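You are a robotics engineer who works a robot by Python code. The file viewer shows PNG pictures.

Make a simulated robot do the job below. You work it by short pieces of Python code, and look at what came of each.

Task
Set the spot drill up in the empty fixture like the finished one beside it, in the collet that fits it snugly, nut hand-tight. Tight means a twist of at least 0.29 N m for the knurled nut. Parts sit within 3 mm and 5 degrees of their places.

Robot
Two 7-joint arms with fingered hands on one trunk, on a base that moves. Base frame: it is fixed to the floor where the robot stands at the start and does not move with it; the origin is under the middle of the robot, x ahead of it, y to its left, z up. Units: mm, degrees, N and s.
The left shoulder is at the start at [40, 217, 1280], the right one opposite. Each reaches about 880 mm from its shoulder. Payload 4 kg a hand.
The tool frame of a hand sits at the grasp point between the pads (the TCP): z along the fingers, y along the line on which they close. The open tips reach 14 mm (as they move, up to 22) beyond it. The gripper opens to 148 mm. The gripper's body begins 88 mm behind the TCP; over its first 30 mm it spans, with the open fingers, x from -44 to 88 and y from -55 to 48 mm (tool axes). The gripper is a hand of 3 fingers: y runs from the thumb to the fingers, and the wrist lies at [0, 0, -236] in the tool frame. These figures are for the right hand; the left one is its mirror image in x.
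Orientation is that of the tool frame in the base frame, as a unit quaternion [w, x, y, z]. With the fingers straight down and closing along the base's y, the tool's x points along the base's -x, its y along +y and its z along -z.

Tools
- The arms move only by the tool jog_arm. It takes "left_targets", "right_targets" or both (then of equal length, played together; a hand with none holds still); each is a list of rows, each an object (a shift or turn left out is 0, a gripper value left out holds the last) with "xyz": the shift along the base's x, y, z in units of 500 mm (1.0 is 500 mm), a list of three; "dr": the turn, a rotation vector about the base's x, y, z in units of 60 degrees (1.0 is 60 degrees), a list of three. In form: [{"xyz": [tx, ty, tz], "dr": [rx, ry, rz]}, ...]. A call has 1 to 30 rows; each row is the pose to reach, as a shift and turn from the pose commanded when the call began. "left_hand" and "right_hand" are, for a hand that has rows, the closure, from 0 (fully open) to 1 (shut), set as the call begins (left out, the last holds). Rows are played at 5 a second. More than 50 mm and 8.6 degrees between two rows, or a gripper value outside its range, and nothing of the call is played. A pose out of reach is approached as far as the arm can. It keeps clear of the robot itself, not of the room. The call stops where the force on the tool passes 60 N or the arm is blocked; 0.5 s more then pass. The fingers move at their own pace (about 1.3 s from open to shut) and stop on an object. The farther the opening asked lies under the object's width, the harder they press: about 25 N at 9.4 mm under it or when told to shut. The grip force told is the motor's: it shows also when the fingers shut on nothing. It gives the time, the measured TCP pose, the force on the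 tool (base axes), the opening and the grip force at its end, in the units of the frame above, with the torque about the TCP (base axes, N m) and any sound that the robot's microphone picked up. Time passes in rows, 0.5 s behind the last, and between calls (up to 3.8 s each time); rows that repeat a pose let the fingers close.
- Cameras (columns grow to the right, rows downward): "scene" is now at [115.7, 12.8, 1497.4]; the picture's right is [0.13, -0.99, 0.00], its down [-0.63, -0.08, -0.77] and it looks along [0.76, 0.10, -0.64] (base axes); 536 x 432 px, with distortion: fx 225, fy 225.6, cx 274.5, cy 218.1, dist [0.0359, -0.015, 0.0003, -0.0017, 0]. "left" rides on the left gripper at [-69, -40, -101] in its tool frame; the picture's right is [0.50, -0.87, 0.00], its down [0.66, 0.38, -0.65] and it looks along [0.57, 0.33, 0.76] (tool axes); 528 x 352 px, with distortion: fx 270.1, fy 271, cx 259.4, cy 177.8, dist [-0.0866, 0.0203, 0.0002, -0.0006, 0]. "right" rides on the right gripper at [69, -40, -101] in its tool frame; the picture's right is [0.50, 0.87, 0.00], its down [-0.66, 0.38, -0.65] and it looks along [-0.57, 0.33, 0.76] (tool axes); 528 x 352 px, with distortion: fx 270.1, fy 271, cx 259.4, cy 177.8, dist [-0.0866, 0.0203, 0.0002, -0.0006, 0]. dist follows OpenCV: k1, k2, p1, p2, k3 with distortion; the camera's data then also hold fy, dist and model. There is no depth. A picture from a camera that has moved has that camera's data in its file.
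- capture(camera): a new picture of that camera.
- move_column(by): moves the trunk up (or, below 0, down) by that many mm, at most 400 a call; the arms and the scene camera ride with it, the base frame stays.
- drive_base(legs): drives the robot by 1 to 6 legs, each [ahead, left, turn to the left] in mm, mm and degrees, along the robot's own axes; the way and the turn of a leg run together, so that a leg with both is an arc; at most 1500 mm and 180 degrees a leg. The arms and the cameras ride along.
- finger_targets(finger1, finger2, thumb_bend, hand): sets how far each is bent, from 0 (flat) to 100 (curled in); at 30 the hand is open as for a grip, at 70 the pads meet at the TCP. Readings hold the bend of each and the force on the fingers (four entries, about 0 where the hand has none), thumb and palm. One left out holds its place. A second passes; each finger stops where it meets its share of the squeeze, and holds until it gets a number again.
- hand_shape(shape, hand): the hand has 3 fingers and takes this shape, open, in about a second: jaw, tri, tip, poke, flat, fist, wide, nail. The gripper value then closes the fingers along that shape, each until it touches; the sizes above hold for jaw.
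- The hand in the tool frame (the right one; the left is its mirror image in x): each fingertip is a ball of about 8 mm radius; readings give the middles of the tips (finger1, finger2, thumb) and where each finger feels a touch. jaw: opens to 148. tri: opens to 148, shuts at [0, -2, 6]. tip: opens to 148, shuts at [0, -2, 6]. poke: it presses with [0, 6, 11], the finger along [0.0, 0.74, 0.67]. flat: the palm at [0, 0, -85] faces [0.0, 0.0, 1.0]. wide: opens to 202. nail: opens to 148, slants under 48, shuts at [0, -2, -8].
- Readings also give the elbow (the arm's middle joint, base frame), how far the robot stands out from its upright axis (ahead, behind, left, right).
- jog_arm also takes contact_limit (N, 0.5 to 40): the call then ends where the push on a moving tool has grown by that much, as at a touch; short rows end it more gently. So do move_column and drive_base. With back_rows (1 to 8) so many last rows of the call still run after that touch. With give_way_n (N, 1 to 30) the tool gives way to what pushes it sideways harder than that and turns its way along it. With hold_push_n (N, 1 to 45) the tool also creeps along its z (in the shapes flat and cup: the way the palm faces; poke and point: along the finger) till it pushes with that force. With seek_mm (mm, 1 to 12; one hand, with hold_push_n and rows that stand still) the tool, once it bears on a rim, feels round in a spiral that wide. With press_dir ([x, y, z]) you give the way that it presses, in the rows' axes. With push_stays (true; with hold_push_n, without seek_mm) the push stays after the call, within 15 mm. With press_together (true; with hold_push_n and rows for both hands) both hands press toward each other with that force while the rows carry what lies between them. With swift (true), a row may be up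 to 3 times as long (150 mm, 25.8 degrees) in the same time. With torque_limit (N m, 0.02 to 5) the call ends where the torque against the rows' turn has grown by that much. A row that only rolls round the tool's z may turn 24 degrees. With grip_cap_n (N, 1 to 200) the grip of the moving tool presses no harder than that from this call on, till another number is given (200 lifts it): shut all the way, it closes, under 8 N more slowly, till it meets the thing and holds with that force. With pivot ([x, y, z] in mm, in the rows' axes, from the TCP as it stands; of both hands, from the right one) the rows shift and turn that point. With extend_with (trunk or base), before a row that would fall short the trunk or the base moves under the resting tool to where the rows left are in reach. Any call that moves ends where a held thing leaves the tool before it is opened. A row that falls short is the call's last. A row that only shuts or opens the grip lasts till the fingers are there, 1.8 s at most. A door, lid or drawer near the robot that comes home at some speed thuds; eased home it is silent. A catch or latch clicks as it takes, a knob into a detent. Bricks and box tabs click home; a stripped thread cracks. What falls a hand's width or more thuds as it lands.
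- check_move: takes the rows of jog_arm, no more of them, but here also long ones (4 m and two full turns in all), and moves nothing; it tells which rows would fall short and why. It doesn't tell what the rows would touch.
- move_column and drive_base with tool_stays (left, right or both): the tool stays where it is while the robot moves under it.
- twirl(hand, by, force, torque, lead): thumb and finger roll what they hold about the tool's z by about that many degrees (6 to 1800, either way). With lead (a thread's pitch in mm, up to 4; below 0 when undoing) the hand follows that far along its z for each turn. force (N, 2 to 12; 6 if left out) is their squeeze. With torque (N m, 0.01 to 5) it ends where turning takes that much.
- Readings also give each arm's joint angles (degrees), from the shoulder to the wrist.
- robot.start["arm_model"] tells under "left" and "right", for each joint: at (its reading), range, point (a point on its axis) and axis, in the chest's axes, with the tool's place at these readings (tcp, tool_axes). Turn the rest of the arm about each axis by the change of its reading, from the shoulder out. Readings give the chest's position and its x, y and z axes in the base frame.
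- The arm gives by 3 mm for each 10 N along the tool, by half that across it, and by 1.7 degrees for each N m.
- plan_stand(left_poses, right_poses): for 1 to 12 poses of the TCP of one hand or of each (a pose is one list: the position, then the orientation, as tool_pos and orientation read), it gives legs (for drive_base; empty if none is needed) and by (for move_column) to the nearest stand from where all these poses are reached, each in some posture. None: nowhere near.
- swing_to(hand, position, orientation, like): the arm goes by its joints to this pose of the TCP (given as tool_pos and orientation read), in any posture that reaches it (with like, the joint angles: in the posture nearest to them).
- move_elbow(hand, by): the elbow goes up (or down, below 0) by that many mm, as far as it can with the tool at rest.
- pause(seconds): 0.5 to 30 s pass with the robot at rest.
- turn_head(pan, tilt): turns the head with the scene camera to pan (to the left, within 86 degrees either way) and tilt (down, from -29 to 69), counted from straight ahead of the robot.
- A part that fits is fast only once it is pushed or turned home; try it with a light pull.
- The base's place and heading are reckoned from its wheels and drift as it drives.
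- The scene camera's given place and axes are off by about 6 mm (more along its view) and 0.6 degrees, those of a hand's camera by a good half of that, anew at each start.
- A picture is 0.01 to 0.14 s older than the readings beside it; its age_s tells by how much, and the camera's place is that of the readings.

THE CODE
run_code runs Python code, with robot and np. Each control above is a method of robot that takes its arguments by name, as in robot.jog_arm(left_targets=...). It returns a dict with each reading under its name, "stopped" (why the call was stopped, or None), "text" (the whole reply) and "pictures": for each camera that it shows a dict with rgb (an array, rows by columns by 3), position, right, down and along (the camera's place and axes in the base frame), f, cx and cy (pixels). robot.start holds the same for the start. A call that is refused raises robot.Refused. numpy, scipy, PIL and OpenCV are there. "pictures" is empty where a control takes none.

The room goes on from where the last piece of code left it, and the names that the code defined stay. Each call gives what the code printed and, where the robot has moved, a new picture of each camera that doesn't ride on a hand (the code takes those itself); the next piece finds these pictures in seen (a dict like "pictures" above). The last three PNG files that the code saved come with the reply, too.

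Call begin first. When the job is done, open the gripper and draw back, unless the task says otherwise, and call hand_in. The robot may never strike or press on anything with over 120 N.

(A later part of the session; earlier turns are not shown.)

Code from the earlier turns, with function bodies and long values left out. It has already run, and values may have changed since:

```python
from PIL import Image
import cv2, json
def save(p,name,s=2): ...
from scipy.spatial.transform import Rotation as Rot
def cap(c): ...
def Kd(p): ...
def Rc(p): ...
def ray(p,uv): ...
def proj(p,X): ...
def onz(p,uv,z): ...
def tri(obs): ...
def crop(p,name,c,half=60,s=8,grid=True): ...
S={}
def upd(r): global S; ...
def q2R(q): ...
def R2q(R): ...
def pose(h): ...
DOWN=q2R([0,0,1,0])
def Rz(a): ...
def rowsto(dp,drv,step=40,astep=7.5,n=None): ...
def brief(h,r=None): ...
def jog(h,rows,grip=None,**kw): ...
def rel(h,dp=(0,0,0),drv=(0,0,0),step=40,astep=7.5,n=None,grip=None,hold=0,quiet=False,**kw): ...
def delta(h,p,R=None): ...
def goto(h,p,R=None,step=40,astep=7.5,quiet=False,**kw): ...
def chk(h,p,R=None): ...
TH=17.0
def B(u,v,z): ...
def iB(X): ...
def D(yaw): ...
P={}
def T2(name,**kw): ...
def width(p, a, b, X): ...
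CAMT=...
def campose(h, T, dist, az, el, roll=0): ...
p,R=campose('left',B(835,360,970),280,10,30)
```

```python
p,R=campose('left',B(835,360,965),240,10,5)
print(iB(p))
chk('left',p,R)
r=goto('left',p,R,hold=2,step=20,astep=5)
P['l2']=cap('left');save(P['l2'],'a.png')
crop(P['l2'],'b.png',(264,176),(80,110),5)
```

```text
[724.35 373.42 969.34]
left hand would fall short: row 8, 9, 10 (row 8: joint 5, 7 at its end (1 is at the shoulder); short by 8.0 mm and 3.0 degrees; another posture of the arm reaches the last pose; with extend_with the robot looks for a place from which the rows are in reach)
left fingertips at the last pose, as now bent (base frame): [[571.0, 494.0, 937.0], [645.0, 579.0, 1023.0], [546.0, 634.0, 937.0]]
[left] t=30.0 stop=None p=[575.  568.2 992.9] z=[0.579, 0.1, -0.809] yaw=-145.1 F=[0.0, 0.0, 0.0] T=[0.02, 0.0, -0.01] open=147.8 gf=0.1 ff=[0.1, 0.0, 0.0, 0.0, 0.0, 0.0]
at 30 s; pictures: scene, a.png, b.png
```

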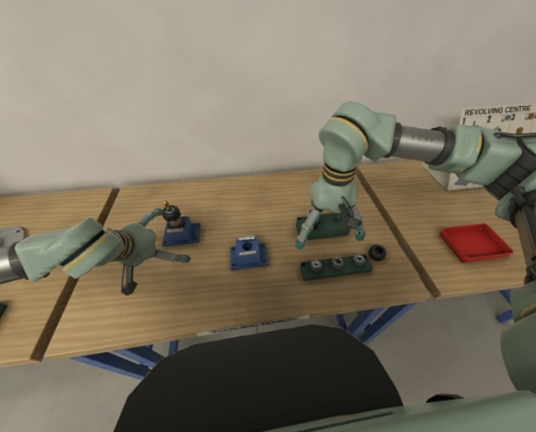

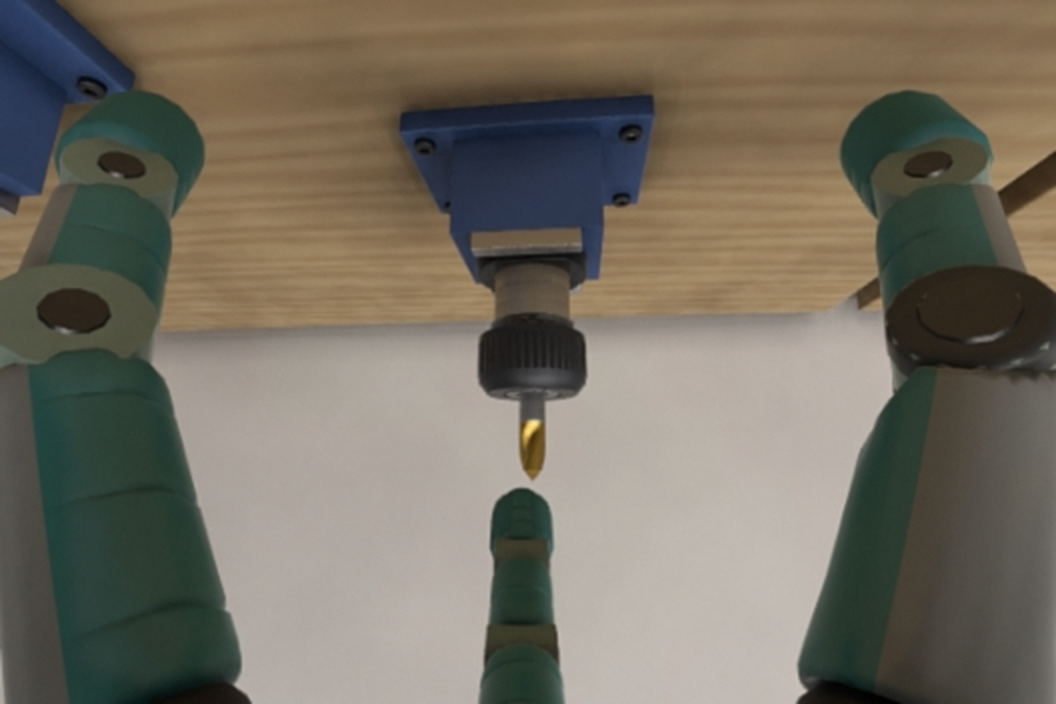

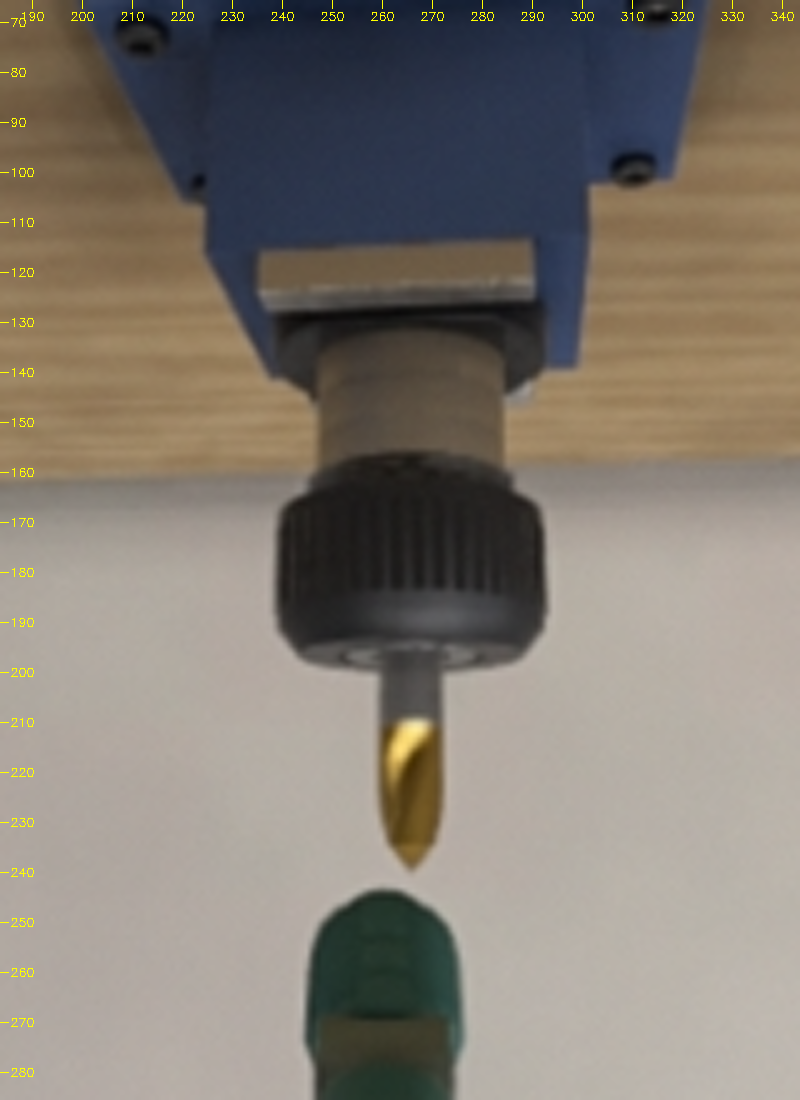

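```python
tipF=T2('fin tip',l1=(534,465),l2=(532,479))
X,e=tri([(P['l1'],(266.7,232.5)),(P['l2'],(265.8,239.7)),(P['f2'],(509,307))]);print(X,iB(X),e)
tipF=X
def onaxis(p,uv,xy,r=0):
    # height of the ray where it passes the vertical axis at xy (r in front of it)
    o,v=ray(p,uv);h=v[:2]/np.linalg.norm(v[:2]);d=(np.array(xy[:2])-o[:2])@h-r
    t=d/np.linalg.norm(v[:2]);X=o+v*t
    off=np.cross(h,X[:2]-np.array(xy[:2]))
    return round(float(X[2]),1),round(float(off),1)
p=P['l2']
for n,uv,r in [('tip',(265.8,239.7),0),('gold start',(266,209.5),6),('drill L',(259.6,205),0),('drill R',(272,205),0),('nut top',(266,196.3),0),('nut L',(238.7,180),0),('nut R',(293,180),0),('nut bottom front',(266,158.5),22),('knurl top',(266,184),25),('body L',(247.3,145),0),('body R',(284.5,145),0),('flange top/body',(266,131),17),('flange L',(238.3,133),0),('flange R',(292.7,131),0),('jaw top',(263,123),34),('block top',(263,114.3),34)]:
    print(n,onaxis(p,uv,tipF,r))
```

```text
fin tip [ 701.69  597.   1025.48] bench [ 845.57  365.76 1025.48] [0.51, 0.51]
[ 698.99  596.39 1025.78] [ 842.82  365.96 1025.78] [0.99, 0.39, 0.95]
tip (1025.9, -0.4)
gold start (999.3, -0.1)
drill L (994.4, -6.0)
drill R (994.4, 5.5)
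nut top (986.3, -0.0)
nut L (971.2, -25.7)
nut R (971.4, 25.5)
nut bottom front (956.3, 0.2)
knurl top (979.8, 0.0)
body L (936.0, -18.0)
body R (936.3, 18.3)
flange top/body (928.3, 0.3)
flange L (924.1, -27.0)
flange R (922.4, 26.6)
jaw top (928.1, -2.6)
block top (919.8, -2.6)
at 30 s; pictures: none, as the robot has not moved
```

```python
p,R=campose('left',B(835,380,990),320,5,25)
r=goto('left',p,R,hold=1)
HOL=np.array([769.9,155.4,960.5])
TP={}
def snap(name,h='right'):
    r=upd(robot.pause(seconds=0.5))
    rr=robot.capture(camera=h);P[name]=rr['pictures'][h];TP[name]=(h,)+pose(h);return P[name]
r=goto('right',[HOL[0],HOL[1],1040],D(-13),hold=1)
r=goto('right',[HOL[0],HOL[1],1000],D(-13),hold=1)
snap('h0');save(P['h0'],'a.png')
print(S['right_joint angles'],S["right joints allow a turn about the tool's z of"])
```

```text
[left] t=31.2 stop=None p=[ 515.7  591.  1065.8] z=[0.416, 0.032, -0.909] yaw=-147.4 F=[0.2, 1.0, -0.1] T=[-0.01, 0.01, -0.02] open=147.8 gf=0.0 ff=[0.0, 0.1, 0.0, 0.0, 0.0, 0.0]
[right] t=32.8 stop=None p=[ 769.7  153.2 1041.6] z=[0.002, -0.002, -1.0] yaw=-12.7 F=[-0.3, 0.8, 0.3] T=[-0.01, -0.02, -0.01] open=147.9 gf=0.2 ff=[0.0, 0.1, 0.0, 0.1, 0.0, 0.0]
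[right] t=33.9 stop=None p=[ 770.2  157.1 1001.3] z=[-0.001, 0.006, -1.0] yaw=-13.4 F=[-0.2, -0.1, 0.4] T=[0.02, 0.0, 0.03] open=147.9 gf=0.0 ff=[0.0, 0.0, 0.0, 0.1, 0.0, 0.0]
[84.7, 34.3, -86.9, 82.1, -128.9, 108.1, 132.6] [60.0, -310.0]
at 34 s; pictures: scene, a.png
```

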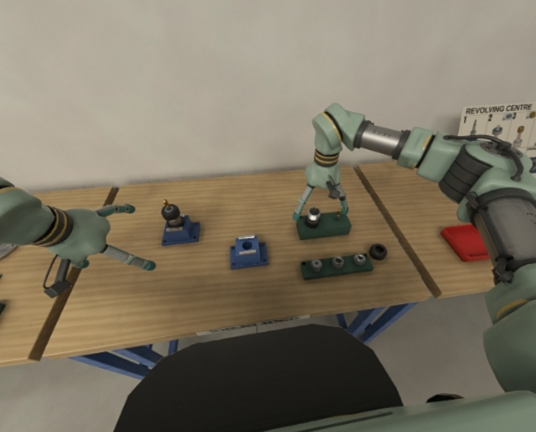

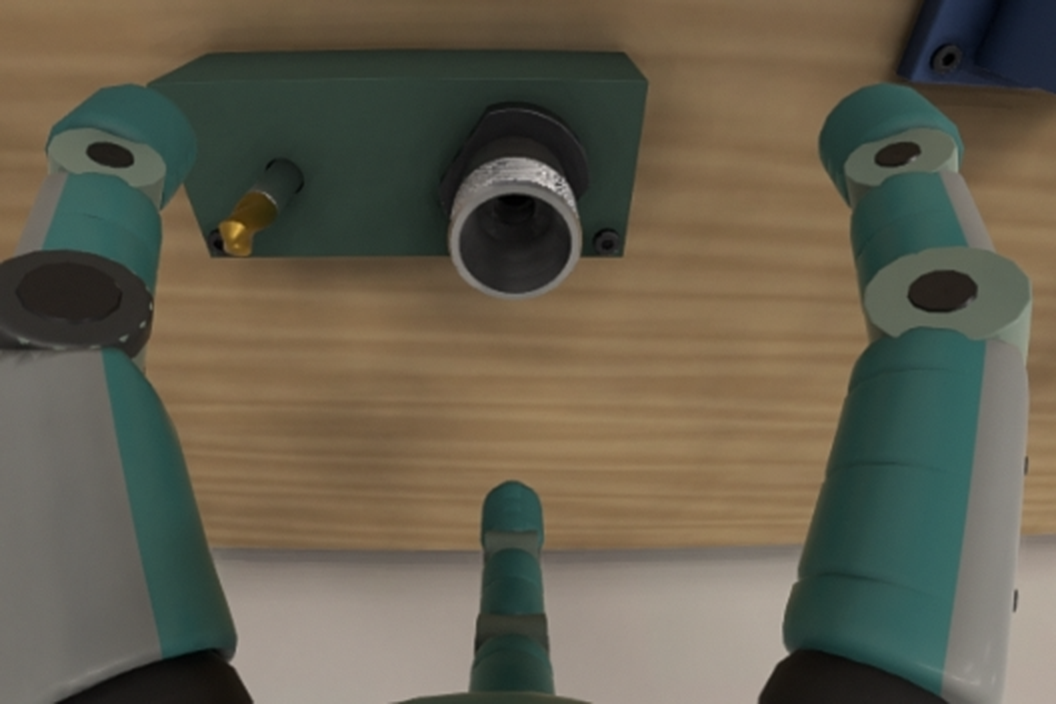

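```python
ims=[]
for i in range(1,6):
    r=rel('right',(0,0,0),(0,0,55),astep=8,hold=1)
    if r['stopped']: break
    snap(f'h{i}');ims.append(P[f'h{i}']['rgb'])
print(S['right_joint angles'])
ims=[P['h0']['rgb']]+ims
while len(ims)<6: ims.append(ims[0]*0)
Image.fromarray(np.vstack([np.hstack(ims[0:2]),np.hstack(ims[2:4]),np.hstack(ims[4:6])])).save('a.png')
```

```text
[right] t=36.3 stop=None p=[768.1 156.4 999.6] z=[-0.003, 0.001, -1.0] yaw=41.5 F=[0.4, -0.3, 0.2] T=[0.0, 0.0, -0.03] open=147.9 gf=0.0 ff=[0.0, 0.0, 0.0, 0.0, 0.0, 0.0]
[right] t=38.8 stop=None p=[770.5 157.5 999.6] z=[-0.007, 0.001, -1.0] yaw=96.6 F=[-0.1, 0.4, 0.3] T=[0.0, 0.02, 0.0] open=147.9 gf=0.2 ff=[0.0, 0.0, 0.1, 0.1, 0.0, 0.1]
[right] t=41.2 stop=None p=[767.9 157.3 998.7] z=[-0.006, -0.007, -1.0] yaw=151.9 F=[1.3, 0.3, -0.4] T=[-0.02, 0.01, 0.0] open=147.9 gf=0.1 ff=[0.0, 0.0, 0.0, 0.1, 0.0, 0.0]
[right] t=43.6 stop=None p=[769.2 157.5 999.6] z=[-0.001, -0.006, -1.0] yaw=-153.4 F=[0.3, 0.4, 0.0] T=[-0.01, -0.04, 0.01] open=147.9 gf=0.1 ff=[0.0, 0.0, 0.1, 0.0, 0.0, 0.1]
[right] t=46.0 stop=None p=[ 768.7  156.4 1000.3] z=[0.003, -0.003, -1.0] yaw=-98.5 F=[0.1, 0.7, -0.3] T=[0.0, 0.01, -0.02] open=147.9 gf=0.0 ff=[0.1, 0.0, 0.0, 0.0, 0.0, 0.1]
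[100.2, 31.6, -114.6, 82.4, -103.7, 85.8, -133.1]
at 46 s; pictures: scene, a.png
```

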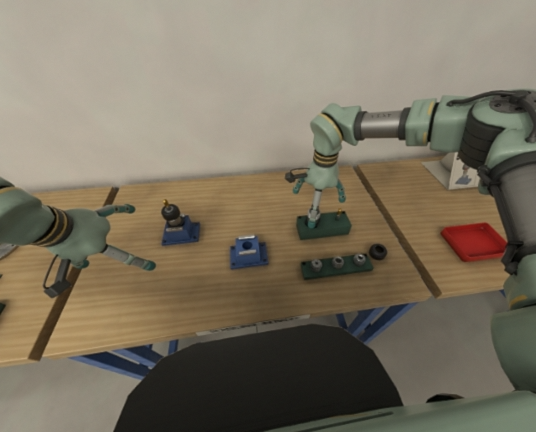

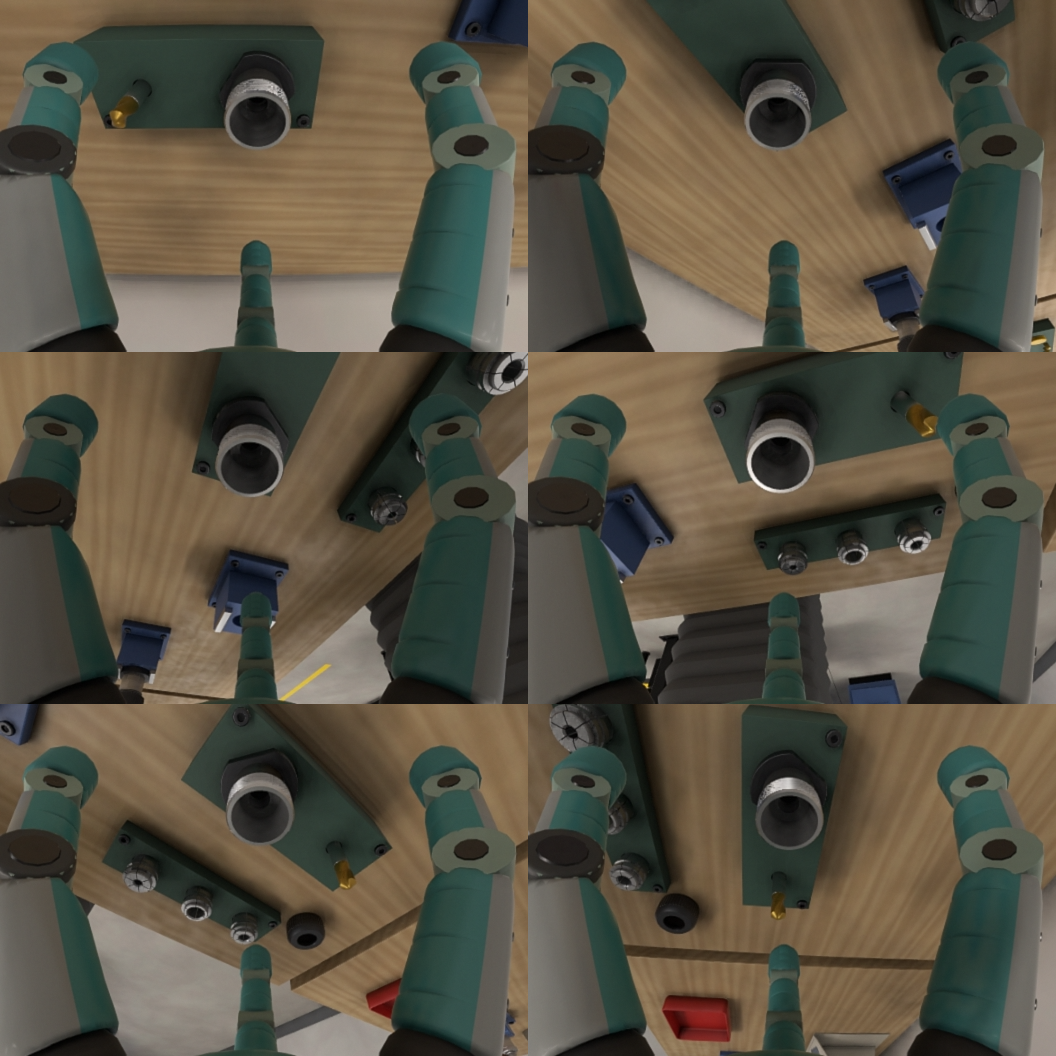

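```python
from scipy.ndimage import map_coordinates, gaussian_filter
from scipy.optimize import least_squares
CAL={'right':np.zeros(6),'left':np.zeros(6)}
def cor(p,h='right',c=None):
    c=CAL[h] if c is None else c
    R=Rc(p);R2=R@Rot.from_rotvec(np.radians(c[3:])).as_matrix()
    q=dict(p);q['position']=np.array(p['position'])+R@c[:3];q['right'],q['down'],q['along']=R2.T;return q
def rays(p,uv):
    K,d=Kd(p)
    n=cv2.undistortPointsIter(np.array(uv,float).reshape(-1,1,2),K,d,None,None,(3,30,1e-9))[:,0]
    return np.c_[n,np.ones(len(n))]@Rc(p).T
def onzs(p,uv,z):
    v=rays(p,uv);o=np.array(p['position']);return o+v*((z-o[2])/v[:,2])[:,None]
def circ(c,r,n=48):
    a=np.linspace(0,2*np.pi,n,endpoint=False);return np.array(c)+r*np.c_[np.cos(a),np.sin(a),0*a]
def edges(p,c,r,sign=1,w=5,n=48,shift=True):
    g=gaussian_filter(p['rgb'].astype(float).mean(2),0.6)
    uv=proj(p,circ(c,r,n));uo=proj(p,circ(c,r+0.5,n));nn=uo-uv;nn/=np.linalg.norm(nn,axis=1)[:,None]
    samp=lambda q:map_coordinates(g,[q[...,1],q[...,0]],order=1,mode='nearest')
    if shift:
        best=None
        for dx in np.arange(-w,w+.1,.5):
            for dy in np.arange(-w,w+.1,.5):
                q=uv+[dx,dy];sc=np.mean(np.clip(sign*(samp(q+nn*1.0)-samp(q-nn*1.0)),-25,25))
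                if best is None or sc>best[0]:best=(sc,dx,dy)
        uv=uv+best[1:]
    t=np.arange(-1.75,1.76,.125)
    q=uv[:,None,:]+t[None,:,None]*nn[:,None,:]
    gr=sign*(samp(q+.5*nn[:,None,:])-samp(q-.5*nn[:,None,:]))
    k=gr.argmax(1);ok=(k>0)&(k<len(t)-1)&(gr.max(1)>3)
    return (uv+t[k][:,None]*nn)[ok]
OBJ={'hol':[769.9,155.4,960.5,16.6],'c1':[652.2,11.9,907.4,6.7],'c2':[633.8,74.6,907.6,9.2],'c3':[616.3,137.9,907.4,4.2],'fix':[643.1,347.8,920,15.5]}
vis={'hol':['s1','s2','h0','h1','h2','h3','h4','h5'],'c1':['s1','s3','h3','h4','h5'],'c2':['s1','s3','h3','h4'],'c3':['s1','s3','h3','h2'],'fix':['f1','f2']}
def fit(vis,free_cal=True,h='right'):
    E={(o,k):edges(cor(P[k],h),OBJ[o][:3],OBJ[o][3]) for o in vis for k in vis[o]}
    names=list(vis)
    def res(x,per=False):
        c=x[:6] if free_cal else CAL[h];out=[];d={}
        for i,o in enumerate(names):
            X=x[6+4*i:10+4*i]
            for k in vis[o]:
                if len(E[o,k])<5: continue
                W=onzs(cor(P[k],h,c),E[o,k],X[2]);e=np.linalg.norm(W[:,:2]-X[:2],axis=1)-X[3];out.append(e);d[o,k]=(len(e),round(float(np.sqrt(np.mean(e**2))),2))
        out.append(x[:3]/3*1.0);out.append(x[3:6]/.35*1.0)
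        return d if per else np.concatenate(out)
    x0=np.r_[CAL[h],np.concatenate([OBJ[o] for o in names])]
    s=least_squares(res,x0,loss='soft_l1',f_scale=.5)
    if free_cal: CAL[h]=s.x[:6]
    for i,o in enumerate(names): OBJ[o]=s.x[6+4*i:10+4*i]
    return res(s.x,True)
for it in range(2): d=fit(vis)
print(CAL);print(d)
for o in OBJ: print(o,np.array(OBJ[o]))
```

```text
{'right': array([ 0.78,  1.53,  4.04, -0.11,  0.67,  0.12]), 'left': array([0., 0., 0., 0., 0., 0.])}
{('hol', 's1'): (48, 0.46), ('hol', 's2'): (48, 0.83), ('hol', 'h0'): (48, 0.51), ('hol', 'h1'): (48, 0.48), ('hol', 'h2'): (48, 0.44), ('hol', 'h3'): (46, 0.76), ('hol', 'h4'): (48, 0.54), ('hol', 'h5'): (48, 0.19), ('c1', 's1'): (48, 0.41), ('c1', 's3'): (48, 0.44), ('c1', 'h3'): (38, 0.94), ('c1', 'h4'): (46, 1.1), ('c1', 'h5'): (48, 0.98), ('c2', 's1'): (48, 0.35), ('c2', 's3'): (48, 0.35), ('c2', 'h3'): (48, 0.75), ('c2', 'h4'): (45, 0.61), ('c3', 's1'): (48, 0.34), ('c3', 's3'): (46, 0.53), ('c3', 'h3'): (48, 2.52), ('c3', 'h2'): (44, 3.69), ('fix', 'f1'): (45, 0.79), ('fix', 'f2'): (48, 0.71)}
hol [771.39 159.27 960.47  16.33]
c1 [656.05  16.65 904.53   6.44]
c2 [637.82  79.86 904.56   9.06]
c3 [618.75 142.27 906.52   4.41]
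fix [647.01 352.82 917.52  15.42]
at 46 s; pictures: none, as the robot has not moved
```

```python
def ortho(p,c,z,half=40,s=6,h='right',gain=1.0,circles=()):
    q=cor(p,h) if h else p
    n=int(2*half*s);a=(np.arange(n)+.5)/s-half
    # picture up = +x, picture left = +y
    X=c[0]-a[:,None]+0*a[None,:];Y=c[1]-a[None,:]+0*a[:,None]
    uv=proj(q,np.c_[X.ravel(),Y.ravel(),np.full(n*n,z)]).reshape(n,n,2).astype(np.float32)
    im=cv2.remap(p['rgb'],uv[...,0],uv[...,1],cv2.INTER_CUBIC)
    im=np.ascontiguousarray((255*(im/255.)**(1/gain)).astype(np.uint8))
    cv2.drawMarker(im,(n//2,n//2),(255,0,0),0,12,1)
    for r in circles: cv2.circle(im,(n//2,n//2),int(round(r*s)),(0,255,255),1)
    return im
def tile(ims,nc,name):
    ims=list(ims)
    while len(ims)%nc: ims.append(ims[0]*0)
    Image.fromarray(np.vstack([np.hstack(ims[i:i+nc]) for i in range(0,len(ims),nc)])).save(name)
tile([ortho(P[f'h{i}'],OBJ['hol'],917,35,6,gain=1.8,circles=[27]) for i in range(6)],3,'a.png')
tile([ortho(P[k],OBJ['fix'],z,45,6,gain=1.2,circles=[15.4]) for z in (917.5,925.5) for k in ('f1','f2')],2,'b.png')
```

```text
at 46 s; pictures: a.png, b.png
```

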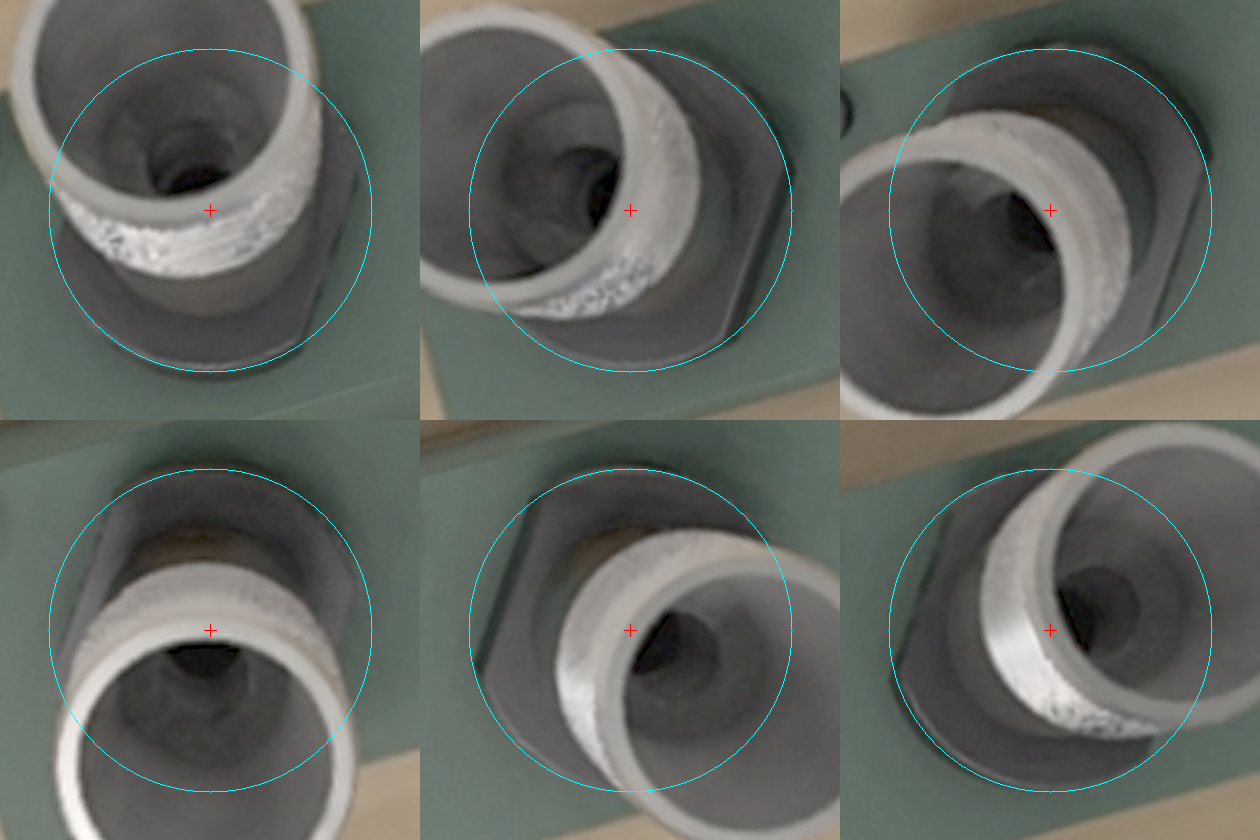

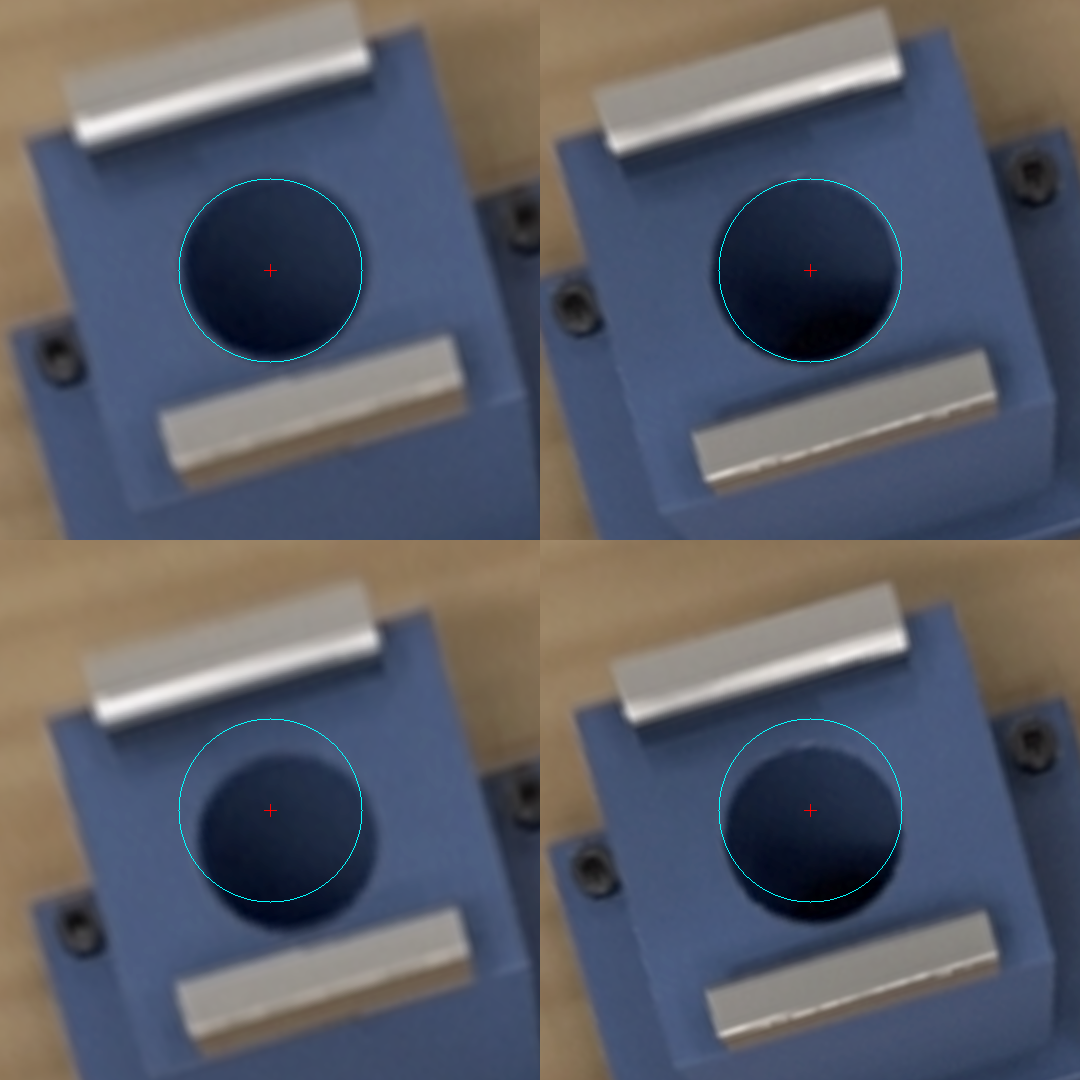

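```python
r=rel('right',(0,0,30),(0,0,-110),astep=8,quiet=True)
r=rel('right',(0,0,0),(0,0,-110),astep=8,hold=1)
for sh in ['jaw','tri','tip']:
    r=upd(robot.hand_shape(shape=sh,hand='right'))
    for g in [0.4,0.6,0.75,0.9]:
        r=rel('right',n=1,hold=2,grip=g,quiet=True)
        print(sh,g,S['right_opening'],S['right_fingertips'],S['right_bend'])
    snap(sh)
tile([P[k]['rgb'] for k in ['jaw','tri','tip']],2,'a.png')
```

```text
[right] t=53.3 stop=None p=[ 768.8  156.4 1029.7] z=[-0.001, 0.002, -1.0] yaw=41.5 F=[0.6, 0.0, 0.1] T=[-0.02, -0.02, 0.02] open=147.9 gf=0.0 ff=[0.1, 0.1, 0.1, 0.0, 0.1, 0.0]
jaw 0.4 89.0 [[45.0, 26.3, 6.7], [-45.3, 25.7, 6.1], [0.0, -53.7, 6.2]] [46.0, 46.0, 46.0]
jaw 0.6 59.3 [[32.4, 18.4, 5.9], [-31.9, 19.2, 5.8], [-0.3, -37.1, 6.0]] [54.0, 54.0, 54.0]
jaw 0.75 37.5 [[22.6, 13.1, 5.6], [-22.6, 13.3, 5.9], [0.5, -26.2, 5.6]] [61.0, 61.0, 60.0]
jaw 0.9 13.2 [[13.4, 8.0, 5.5], [-13.0, 8.5, 6.5], [-0.3, -15.4, 5.8]] [66.0, 66.0, 66.0]
tri 0.4 88.8 [[45.6, 26.5, 5.7], [-45.4, 25.6, 6.5], [0.4, -52.9, 6.4]] [46.0, 46.0, 46.0]
tri 0.6 58.6 [[31.6, 19.5, 6.2], [-32.0, 19.0, 7.0], [-0.2, -37.1, 5.6]] [54.0, 54.0, 54.0]
tri 0.75 37.2 [[22.0, 12.1, 6.6], [-23.1, 13.0, 6.1], [0.0, -26.1, 5.7]] [60.0, 60.0, 60.0]
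tri 0.9 15.6 [[12.7, 8.2, 5.4], [-12.5, 7.8, 5.9], [0.1, -15.0, 5.6]] [66.0, 67.0, 66.0]
tip 0.4 89.3 [[44.8, 25.2, 5.3], [-45.2, 25.7, 6.2], [0.7, -51.7, 5.9]] [46.0, 46.0, 46.0]
tip 0.6 58.0 [[32.2, 18.0, 5.9], [-32.3, 18.7, 6.3], [0.3, -37.2, 6.3]] [54.0, 54.0, 54.0]
tip 0.75 38.3 [[23.5, 12.9, 4.5], [-23.3, 13.2, 6.1], [0.1, -26.5, 5.3]] [60.0, 60.0, 60.0]
tip 0.9 16.1 [[12.9, 8.2, 4.7], [-12.7, 8.7, 6.3], [0.2, -14.7, 6.3]] [66.0, 66.0, 66.0]
at 77 s; pictures: scene, a.png
```

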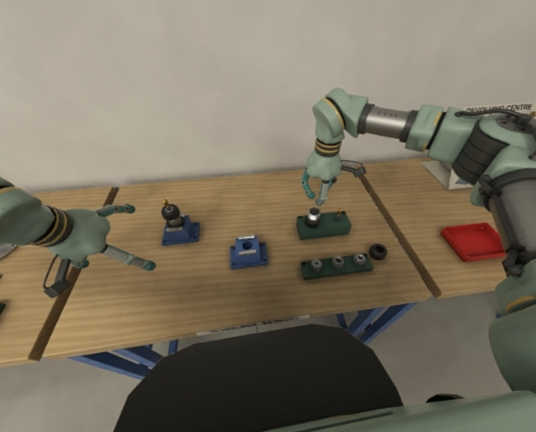

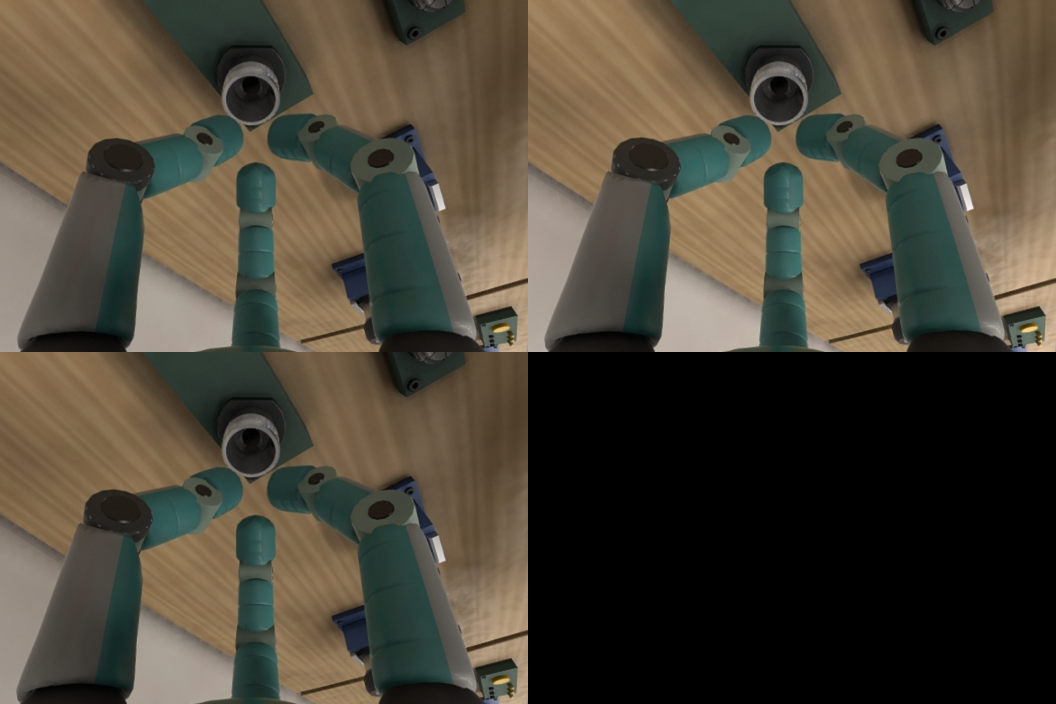

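```python
def servo(h,p,R,tol=.5,atol=.3,it=5,gain=.7,**kw):
    for i in range(it):
        dp,drv=delta(h,p,R)
        if np.linalg.norm(dp)<tol and np.linalg.norm(drv)<atol: break
        k=gain if np.linalg.norm(dp)<5 else 1
        r=rel(h,dp*k,drv*k,hold=2,quiet=True,**kw)
        if r['stopped']: break
    brief(h);print('  err',*delta(h,p,R))
def G(w): return float(np.clip(1-w/148,0,1))
r=upd(robot.hand_shape(shape='tri',hand='right'))
H=np.array(OBJ['hol'][:3])
r=rel('right',n=1,hold=1,grip=G(66),quiet=True)
servo('right',[H[0],H[1],985],D(41.6))
snap('h6')
r=rel('right',(0,0,-38),step=8,contact_limit=6,hold=1)
servo('right',[H[0],H[1],947],D(41.6),contact_limit=6)
snap('h7')
tile([cv2.resize(P[k]['rgb'],None,fx=1.5,fy=1.5,interpolation=cv2.INTER_CUBIC) for k in ['h6','h7']],1,'a.png')
```

```text
[right] t=83.8 stop=None p=[770.7 159.2 985. ] z=[-0.003, -0.003, -1.0] yaw=41.6 F=[0.7, -0.4, -0.2] T=[0.02, 0.0, 0.0] open=65.8 gf=0.1 ff=[0.0, 0.0, 0.1, 0.1, 0.1, 0.0]
  err [0.69 0.07 0.  ] [ 0.19 -0.17  0.02]
[right] t=86.4 stop=None p=[771.7 158.3 947.7] z=[-0.003, -0.003, -1.0] yaw=41.6 F=[0.0, -0.8, 0.0] T=[-0.02, -0.02, 0.0] open=65.8 gf=0.0 ff=[0.1, 0.0, 0.1, 0.1, 0.0, 0.0]
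[right] t=90.3 stop=None p=[771.1 161.1 948.1] z=[0.003, -0.001, -1.0] yaw=41.6 F=[0.7, 0.6, 0.1] T=[0.0, 0.02, -0.02] open=65.8 gf=0.1 ff=[0.0, 0.0, 0.0, 0.0, 0.0, 0.0]
  err [ 0.29 -1.83 -1.1 ] [0.07 0.15 0.02]
at 91 s; pictures: scene, a.png
```

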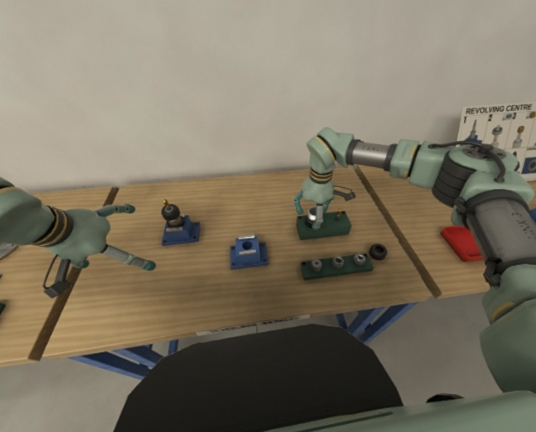

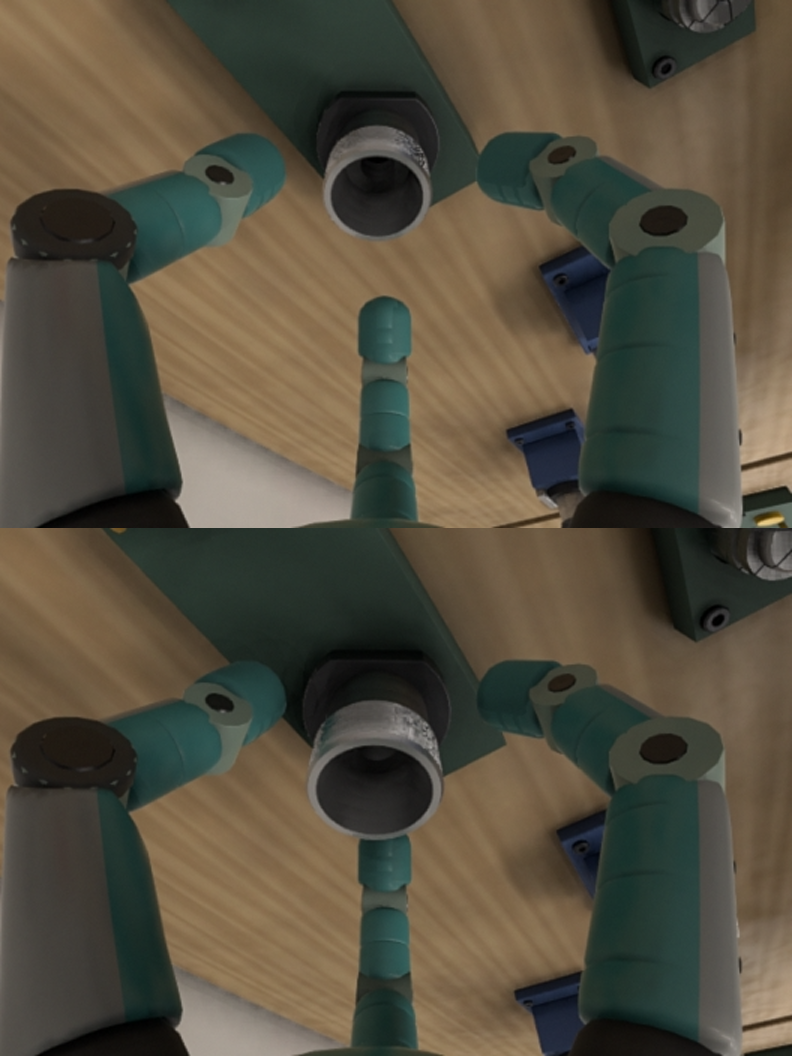

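```python
def st(h='right'):
    p,R=pose(h);print(S['time'],p,R.as_matrix()[:2,2].round(4)*1000,S['chest position'],S[h+'_joint angles'])
st()
for i in range(2): upd(robot.pause(seconds=1));st()
for d in [-1,-1,-1,-1,1,1,1]:
    rel('right',(0,d,0),hold=2,quiet=True);print(d,end=' ');st()
```

```text
90.8 [771.2 161.1 948.2] [ 2.6 -1.2] [166.4, 203.0, 1271.9] [84.2, 32.7, -96.2, 79.7, -122.4, 95.6, 83.3]
91.8 [771.1 161.  948.1] [ 2.6 -1.2] [166.4, 203.0, 1271.9] [84.2, 32.7, -96.2, 79.7, -122.4, 95.6, 83.3]
92.8 [771.1 161.  948.1] [ 2.6 -1.2] [166.4, 203.0, 1271.9] [84.2, 32.7, -96.2, 79.7, -122.4, 95.6, 83.3]
-1 93.5 [770.6 159.5 947.7] [ 2.6 -1.2] [166.4, 203.0, 1271.9] [84.2, 32.8, -96.2, 79.7, -122.3, 95.5, 83.2]
-1 94.2 [769.3 158.  946.6] [ 2.6 -1.2] [166.4, 203.0, 1271.9] [84.2, 32.9, -96.2, 79.9, -122.4, 95.5, 83.3]
-1 94.9 [771.3 157.4 945.9] [ 2.6 -1.2] [166.4, 203.0, 1271.9] [84.1, 33.0, -96.3, 79.9, -122.4, 95.5, 83.2]
-1 95.6 [769.7 156.2 945.7] [ 2.6 -1.2] [166.4, 202.9, 1271.9] [84.1, 33.2, -96.3, 80.2, -122.4, 95.4, 83.3]
1 96.3 [769.6 154.9 946.6] [ 2.6 -1.2] [166.4, 203.0, 1271.9] [84.2, 33.3, -96.3, 80.2, -122.4, 95.5, 83.2]
1 97.1 [770.5 157.3 946.6] [ 2.6 -1.2] [166.4, 203.1, 1271.9] [84.1, 33.0, -96.3, 80.0, -122.4, 95.5, 83.3]
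1 97.9 [770.9 157.1 946.8] [ 2.6 -1.2] [166.4, 203.0, 1271.9] [84.2, 33.0, -96.3, 79.9, -122.4, 95.5, 83.2]
at 98 s; pictures: scene
```

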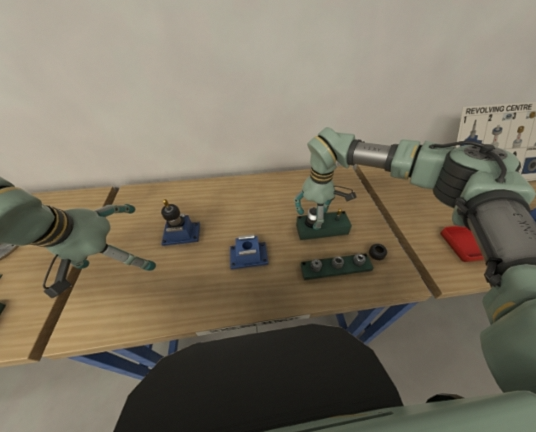

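```python
def fitc(p,c,r,h='right',sign=1,w=5,fixr=False):
    q=cor(p,h);E=edges(q,c,r,sign,w);W=onzs(q,E,c[2])
    s=least_squares(lambda x:np.linalg.norm(W[:,:2]-x[:2],axis=1)-(r if fixr else x[2]),[c[0],c[1],r],loss='soft_l1',f_scale=.3)
    return s.x,round(float(np.std(s.fun)),2),len(E)
for d in [0,0,1,1,0,-1,0]:
    rel('right',(0,d,0),hold=2,quiet=True);p=snap('t');x,e,n=fitc(p,H,16.33)
    print(d,'read',pose('right')[0],'holder',x,'tool-holder',pose('right')[0][:2]-x[:2],e)
```

```text
0 read [771.1 157.2 947.3] holder [770.51 159.02  16.31] tool-holder [ 0.59 -1.82] 0.09
0 read [771.1 157.2 947.3] holder [770.53 159.    16.31] tool-holder [ 0.57 -1.8 ] 0.1
1 read [771.9 159.3 948.1] holder [772.56 159.43  16.35] tool-holder [-0.66 -0.13] 0.1
1 read [771.  159.6 946.5] holder [771.2  157.45  16.28] tool-holder [-0.2   2.15] 0.11
0 read [771.1 159.6 946.5] holder [771.25 157.43  16.27] tool-holder [-0.15  2.17] 0.11
-1 read [771.1 159.6 946.5] holder [771.27 157.35  16.29] tool-holder [-0.17  2.25] 0.11
0 read [771.1 159.6 946.5] holder [771.25 157.37  16.31] tool-holder [-0.15  2.23] 0.1
at 106 s; pictures: scene
```

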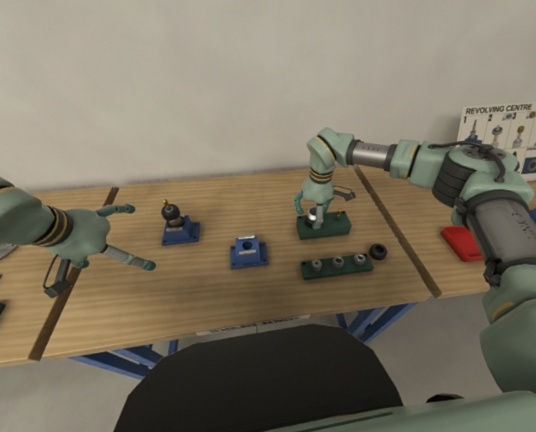

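```python
Ms=[];cs=[]
for k in ['h0','h1','h2','h3','h4','h5','h6','h7']:
    _,tp,tR=TP[k];cs.append(tR.inv().apply(P[k]['position']-tp));Ms.append(tR.inv()*Rot.from_matrix(Rc(P[k])))
print(np.mean(cs,0),np.std(cs,0));MR=Rot.concatenate(Ms).mean();print(MR.as_matrix().round(4).tolist(),[round(np.degrees((m*MR.inv()).magnitude()),2) for m in Ms])
MOUNT={'right':(np.mean(cs,0),MR.as_matrix())}
def tcam(p,h='right'):
    # camera in a frame at the TCP with z up (tool frame turned by DOWN): equals base axes at yaw 0
    c,M=MOUNT[h];q=dict(p);Dm=DOWN.as_matrix();q['position']=Dm@c;q['right'],q['down'],q['along']=(Dm@M).T
    return cor(q,h)
def fit3(p,c,r,h='right',sign=1,w=5,mask=None):
    q=tcam(p,h);c=np.array(c,float)
    for it in range(2):
        E=edges(q,c,r,sign,w if it==0 else 1,n=72)
        if mask is not None: E=E[mask(E)]
        s=least_squares(lambda x:np.linalg.norm(onzs(q,E,x[2])[:,:2]-x[:2],axis=1)-r,c,loss='soft_l1',f_scale=.2);c=s.x
    return c,round(float(np.std(s.fun)),2),len(E)
def yaw(h='right'):
    M=pose(h)[1].as_matrix();return float(np.degrees(np.arctan2(-M[0,1],M[1,1])))
def loc(X,h='right'):
    p,R=pose(h);return DOWN.apply(R.inv().apply(np.array(X[:3])-p))
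def tob(v,h='right'): return (pose(h)[1]*DOWN.inv()).apply(v)
for i in range(4):
    c,e,n=fit3(snap('t'),loc(H),16.33);print(c,e,n)
    d=tob(c);d[2]=0
    if np.linalg.norm(d)<.5:break
    rel('right',d*.8,hold=2,quiet=True)
r=rel('right',n=1,hold=3,grip=1.0,grip_cap_n=25)
print(r['text'])
c,e,n=fit3(snap('g0'),c,16.33);print(c,e,n);save(P['g0'],'a.png')
```

```text
[  68.53  -39.54 -101.06] [1.05 1.06 0.54]
[[0.5001, -0.6554, -0.566], [0.866, 0.3783, 0.3272], [-0.0003, -0.6538, 0.7567]] [np.float64(0.22), np.float64(0.06), np.float64(0.11), np.float64(0.12), np.float64(0.2), np.float64(0.05), np.float64(0.2), np.float64(0.06)]
[ 0.07 -1.71 13.6 ] 0.1 72
[ 1.04  0.17 14.04] 0.12 72
[-0.05 -0.29 13.76] 0.1 72
[right] t=112.3 stop=None p=[772.2 159.6 946.9] z=[0.002, 0.001, -1.0] yaw=41.6 F=[0.3, 0.0, -1.4] T=[0.04, -0.02, 0.0] open=35.3 gf=25.0 ff=[21.7, 22.6, 0.1, 0.0, 22.1, 0.0]
time: 112.3
left_tool_pos: [516.1, 591.2, 1065.6]
left_orientation: [0.048, 0.932, 0.293, 0.208]
left_force: [0.3, 0.2, -0.2]
left_mean force: [-0.12, -0.16, 0.1]
left_ft_torque: [0.0, 0.01, -0.01]
left_opening: 147.8
left_grasp_force: 0.0
left_shape: jaw
left_bend: [30.0, 30.0, 30.0]
left_finger forces: [0.1, 0.1, 0.0, 0.0, 0.1, 0.1]
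left_fingertips: [[-71.5, 42.0, 6.5], [71.5, 41.1, 4.6], [-0.4, -82.0, 5.4]]
left_joint angles: [91.7, 67.2, -89.7, 134.3, -136.6, 92.1, 150.7]
left_elbow: [212.5, 779.2, 1280.3]
right_tool_pos: [772.2, 159.6, 946.9]
right_orientation: [0.001, -0.355, 0.935, 0.0]
right_force: [0.3, 0.0, -1.4]
right_mean force: [-0.11, 0.13, -0.11]
right_ft_torque: [0.04, -0.02, 0.0]
right_opening: 35.3
right_grasp_force: 25.0
right_shape: tri
right_bend: [62.0, 62.0, 60.0]
right_finger forces: [21.7, 22.6, 0.1, 0.0, 22.1, 0.0]
right_fingertips: [[19.6, 11.5, 4.4], [-21.2, 12.1, 6.4], [0.8, -24.8, 5.5]]
right_touch: [[15.8, 10.0, 4.1], [-16.8, 8.7, 5.1], [-0.3, -19.3, 3.1]]
right_joint angles: [84.2, 32.8, -96.2, 79.7, -122.4, 95.5, 83.2]
right_elbow: [619.8, -75.1, 1234.2]
right joints allow a turn about the tool's z of: [110.0, -260.0]
trunk travel left (down, up): [-445.0, 60.0]
robot x, y, heading: [165.8, 197.8, 15.9]
stands out: [627.0, 276.0, 605.0, 461.0]
chest position: [169.8, 202.0, 1270.8]
chest axes: [[0.9607, 0.2776, -0.0051], [-0.2776, 0.9607, -0.0004], [0.0048, 0.0018, 1.0]]
head pan, tilt: [-8.0, 47.9]
[ 0.02 -0.33 15.59] 0.09 72
at 113 s; pictures: scene, a.png
```

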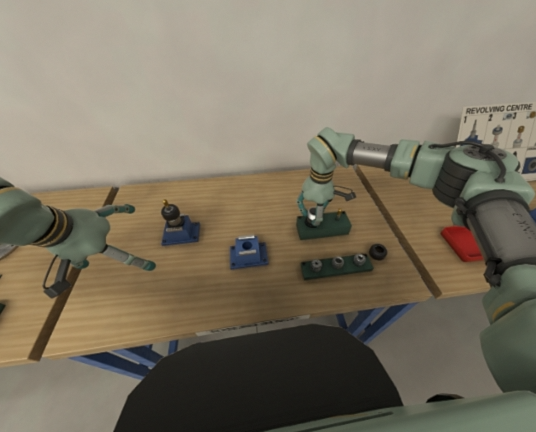

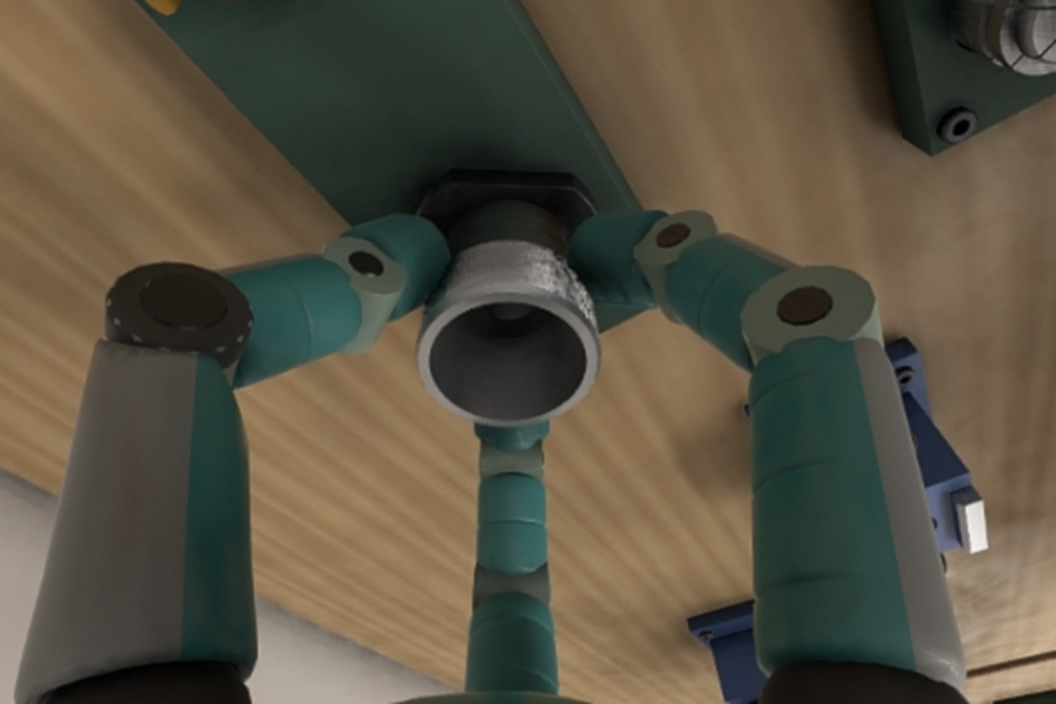

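```python
r=rel('right',(0,0,20),step=5,contact_limit=15,hold=2);print(S['right_mean force'])
if not r['stopped']:
    r=rel('right',(0,0,70),step=10,hold=3);print(S['right_mean force'])
c,e,n=fit3(snap('g1'),c,16.33);print(c,e,n);save(P['g1'],'a.png')
crop(cap('scene'),'b.png',(315,205),50,8)
```

```text
[right] t=115.4 stop=None p=[771.6 160.1 965.9] z=[0.002, 0.001, -1.0] yaw=41.6 F=[0.3, 0.2, -6.6] T=[0.03, 0.0, 0.01] open=35.2 gf=24.6 ff=[22.7, 22.3, 0.0, 0.0, 21.7, 0.0]
[0.05, -0.1, -5.78]
[right] t=117.4 stop=None p=[ 773.   159.9 1036.2] z=[0.002, 0.001, -1.0] yaw=41.6 F=[0.0, 0.0, -5.6] T=[0.06, -0.01, -0.01] open=35.2 gf=25.1 ff=[22.2, 23.0, 0.1, 0.0, 21.5, 0.0]
[-0.16, -0.49, -5.65]
[ 0.11 -0.1  15.65] 0.11 72
at 118 s; pictures: scene, a.png, b.png
```

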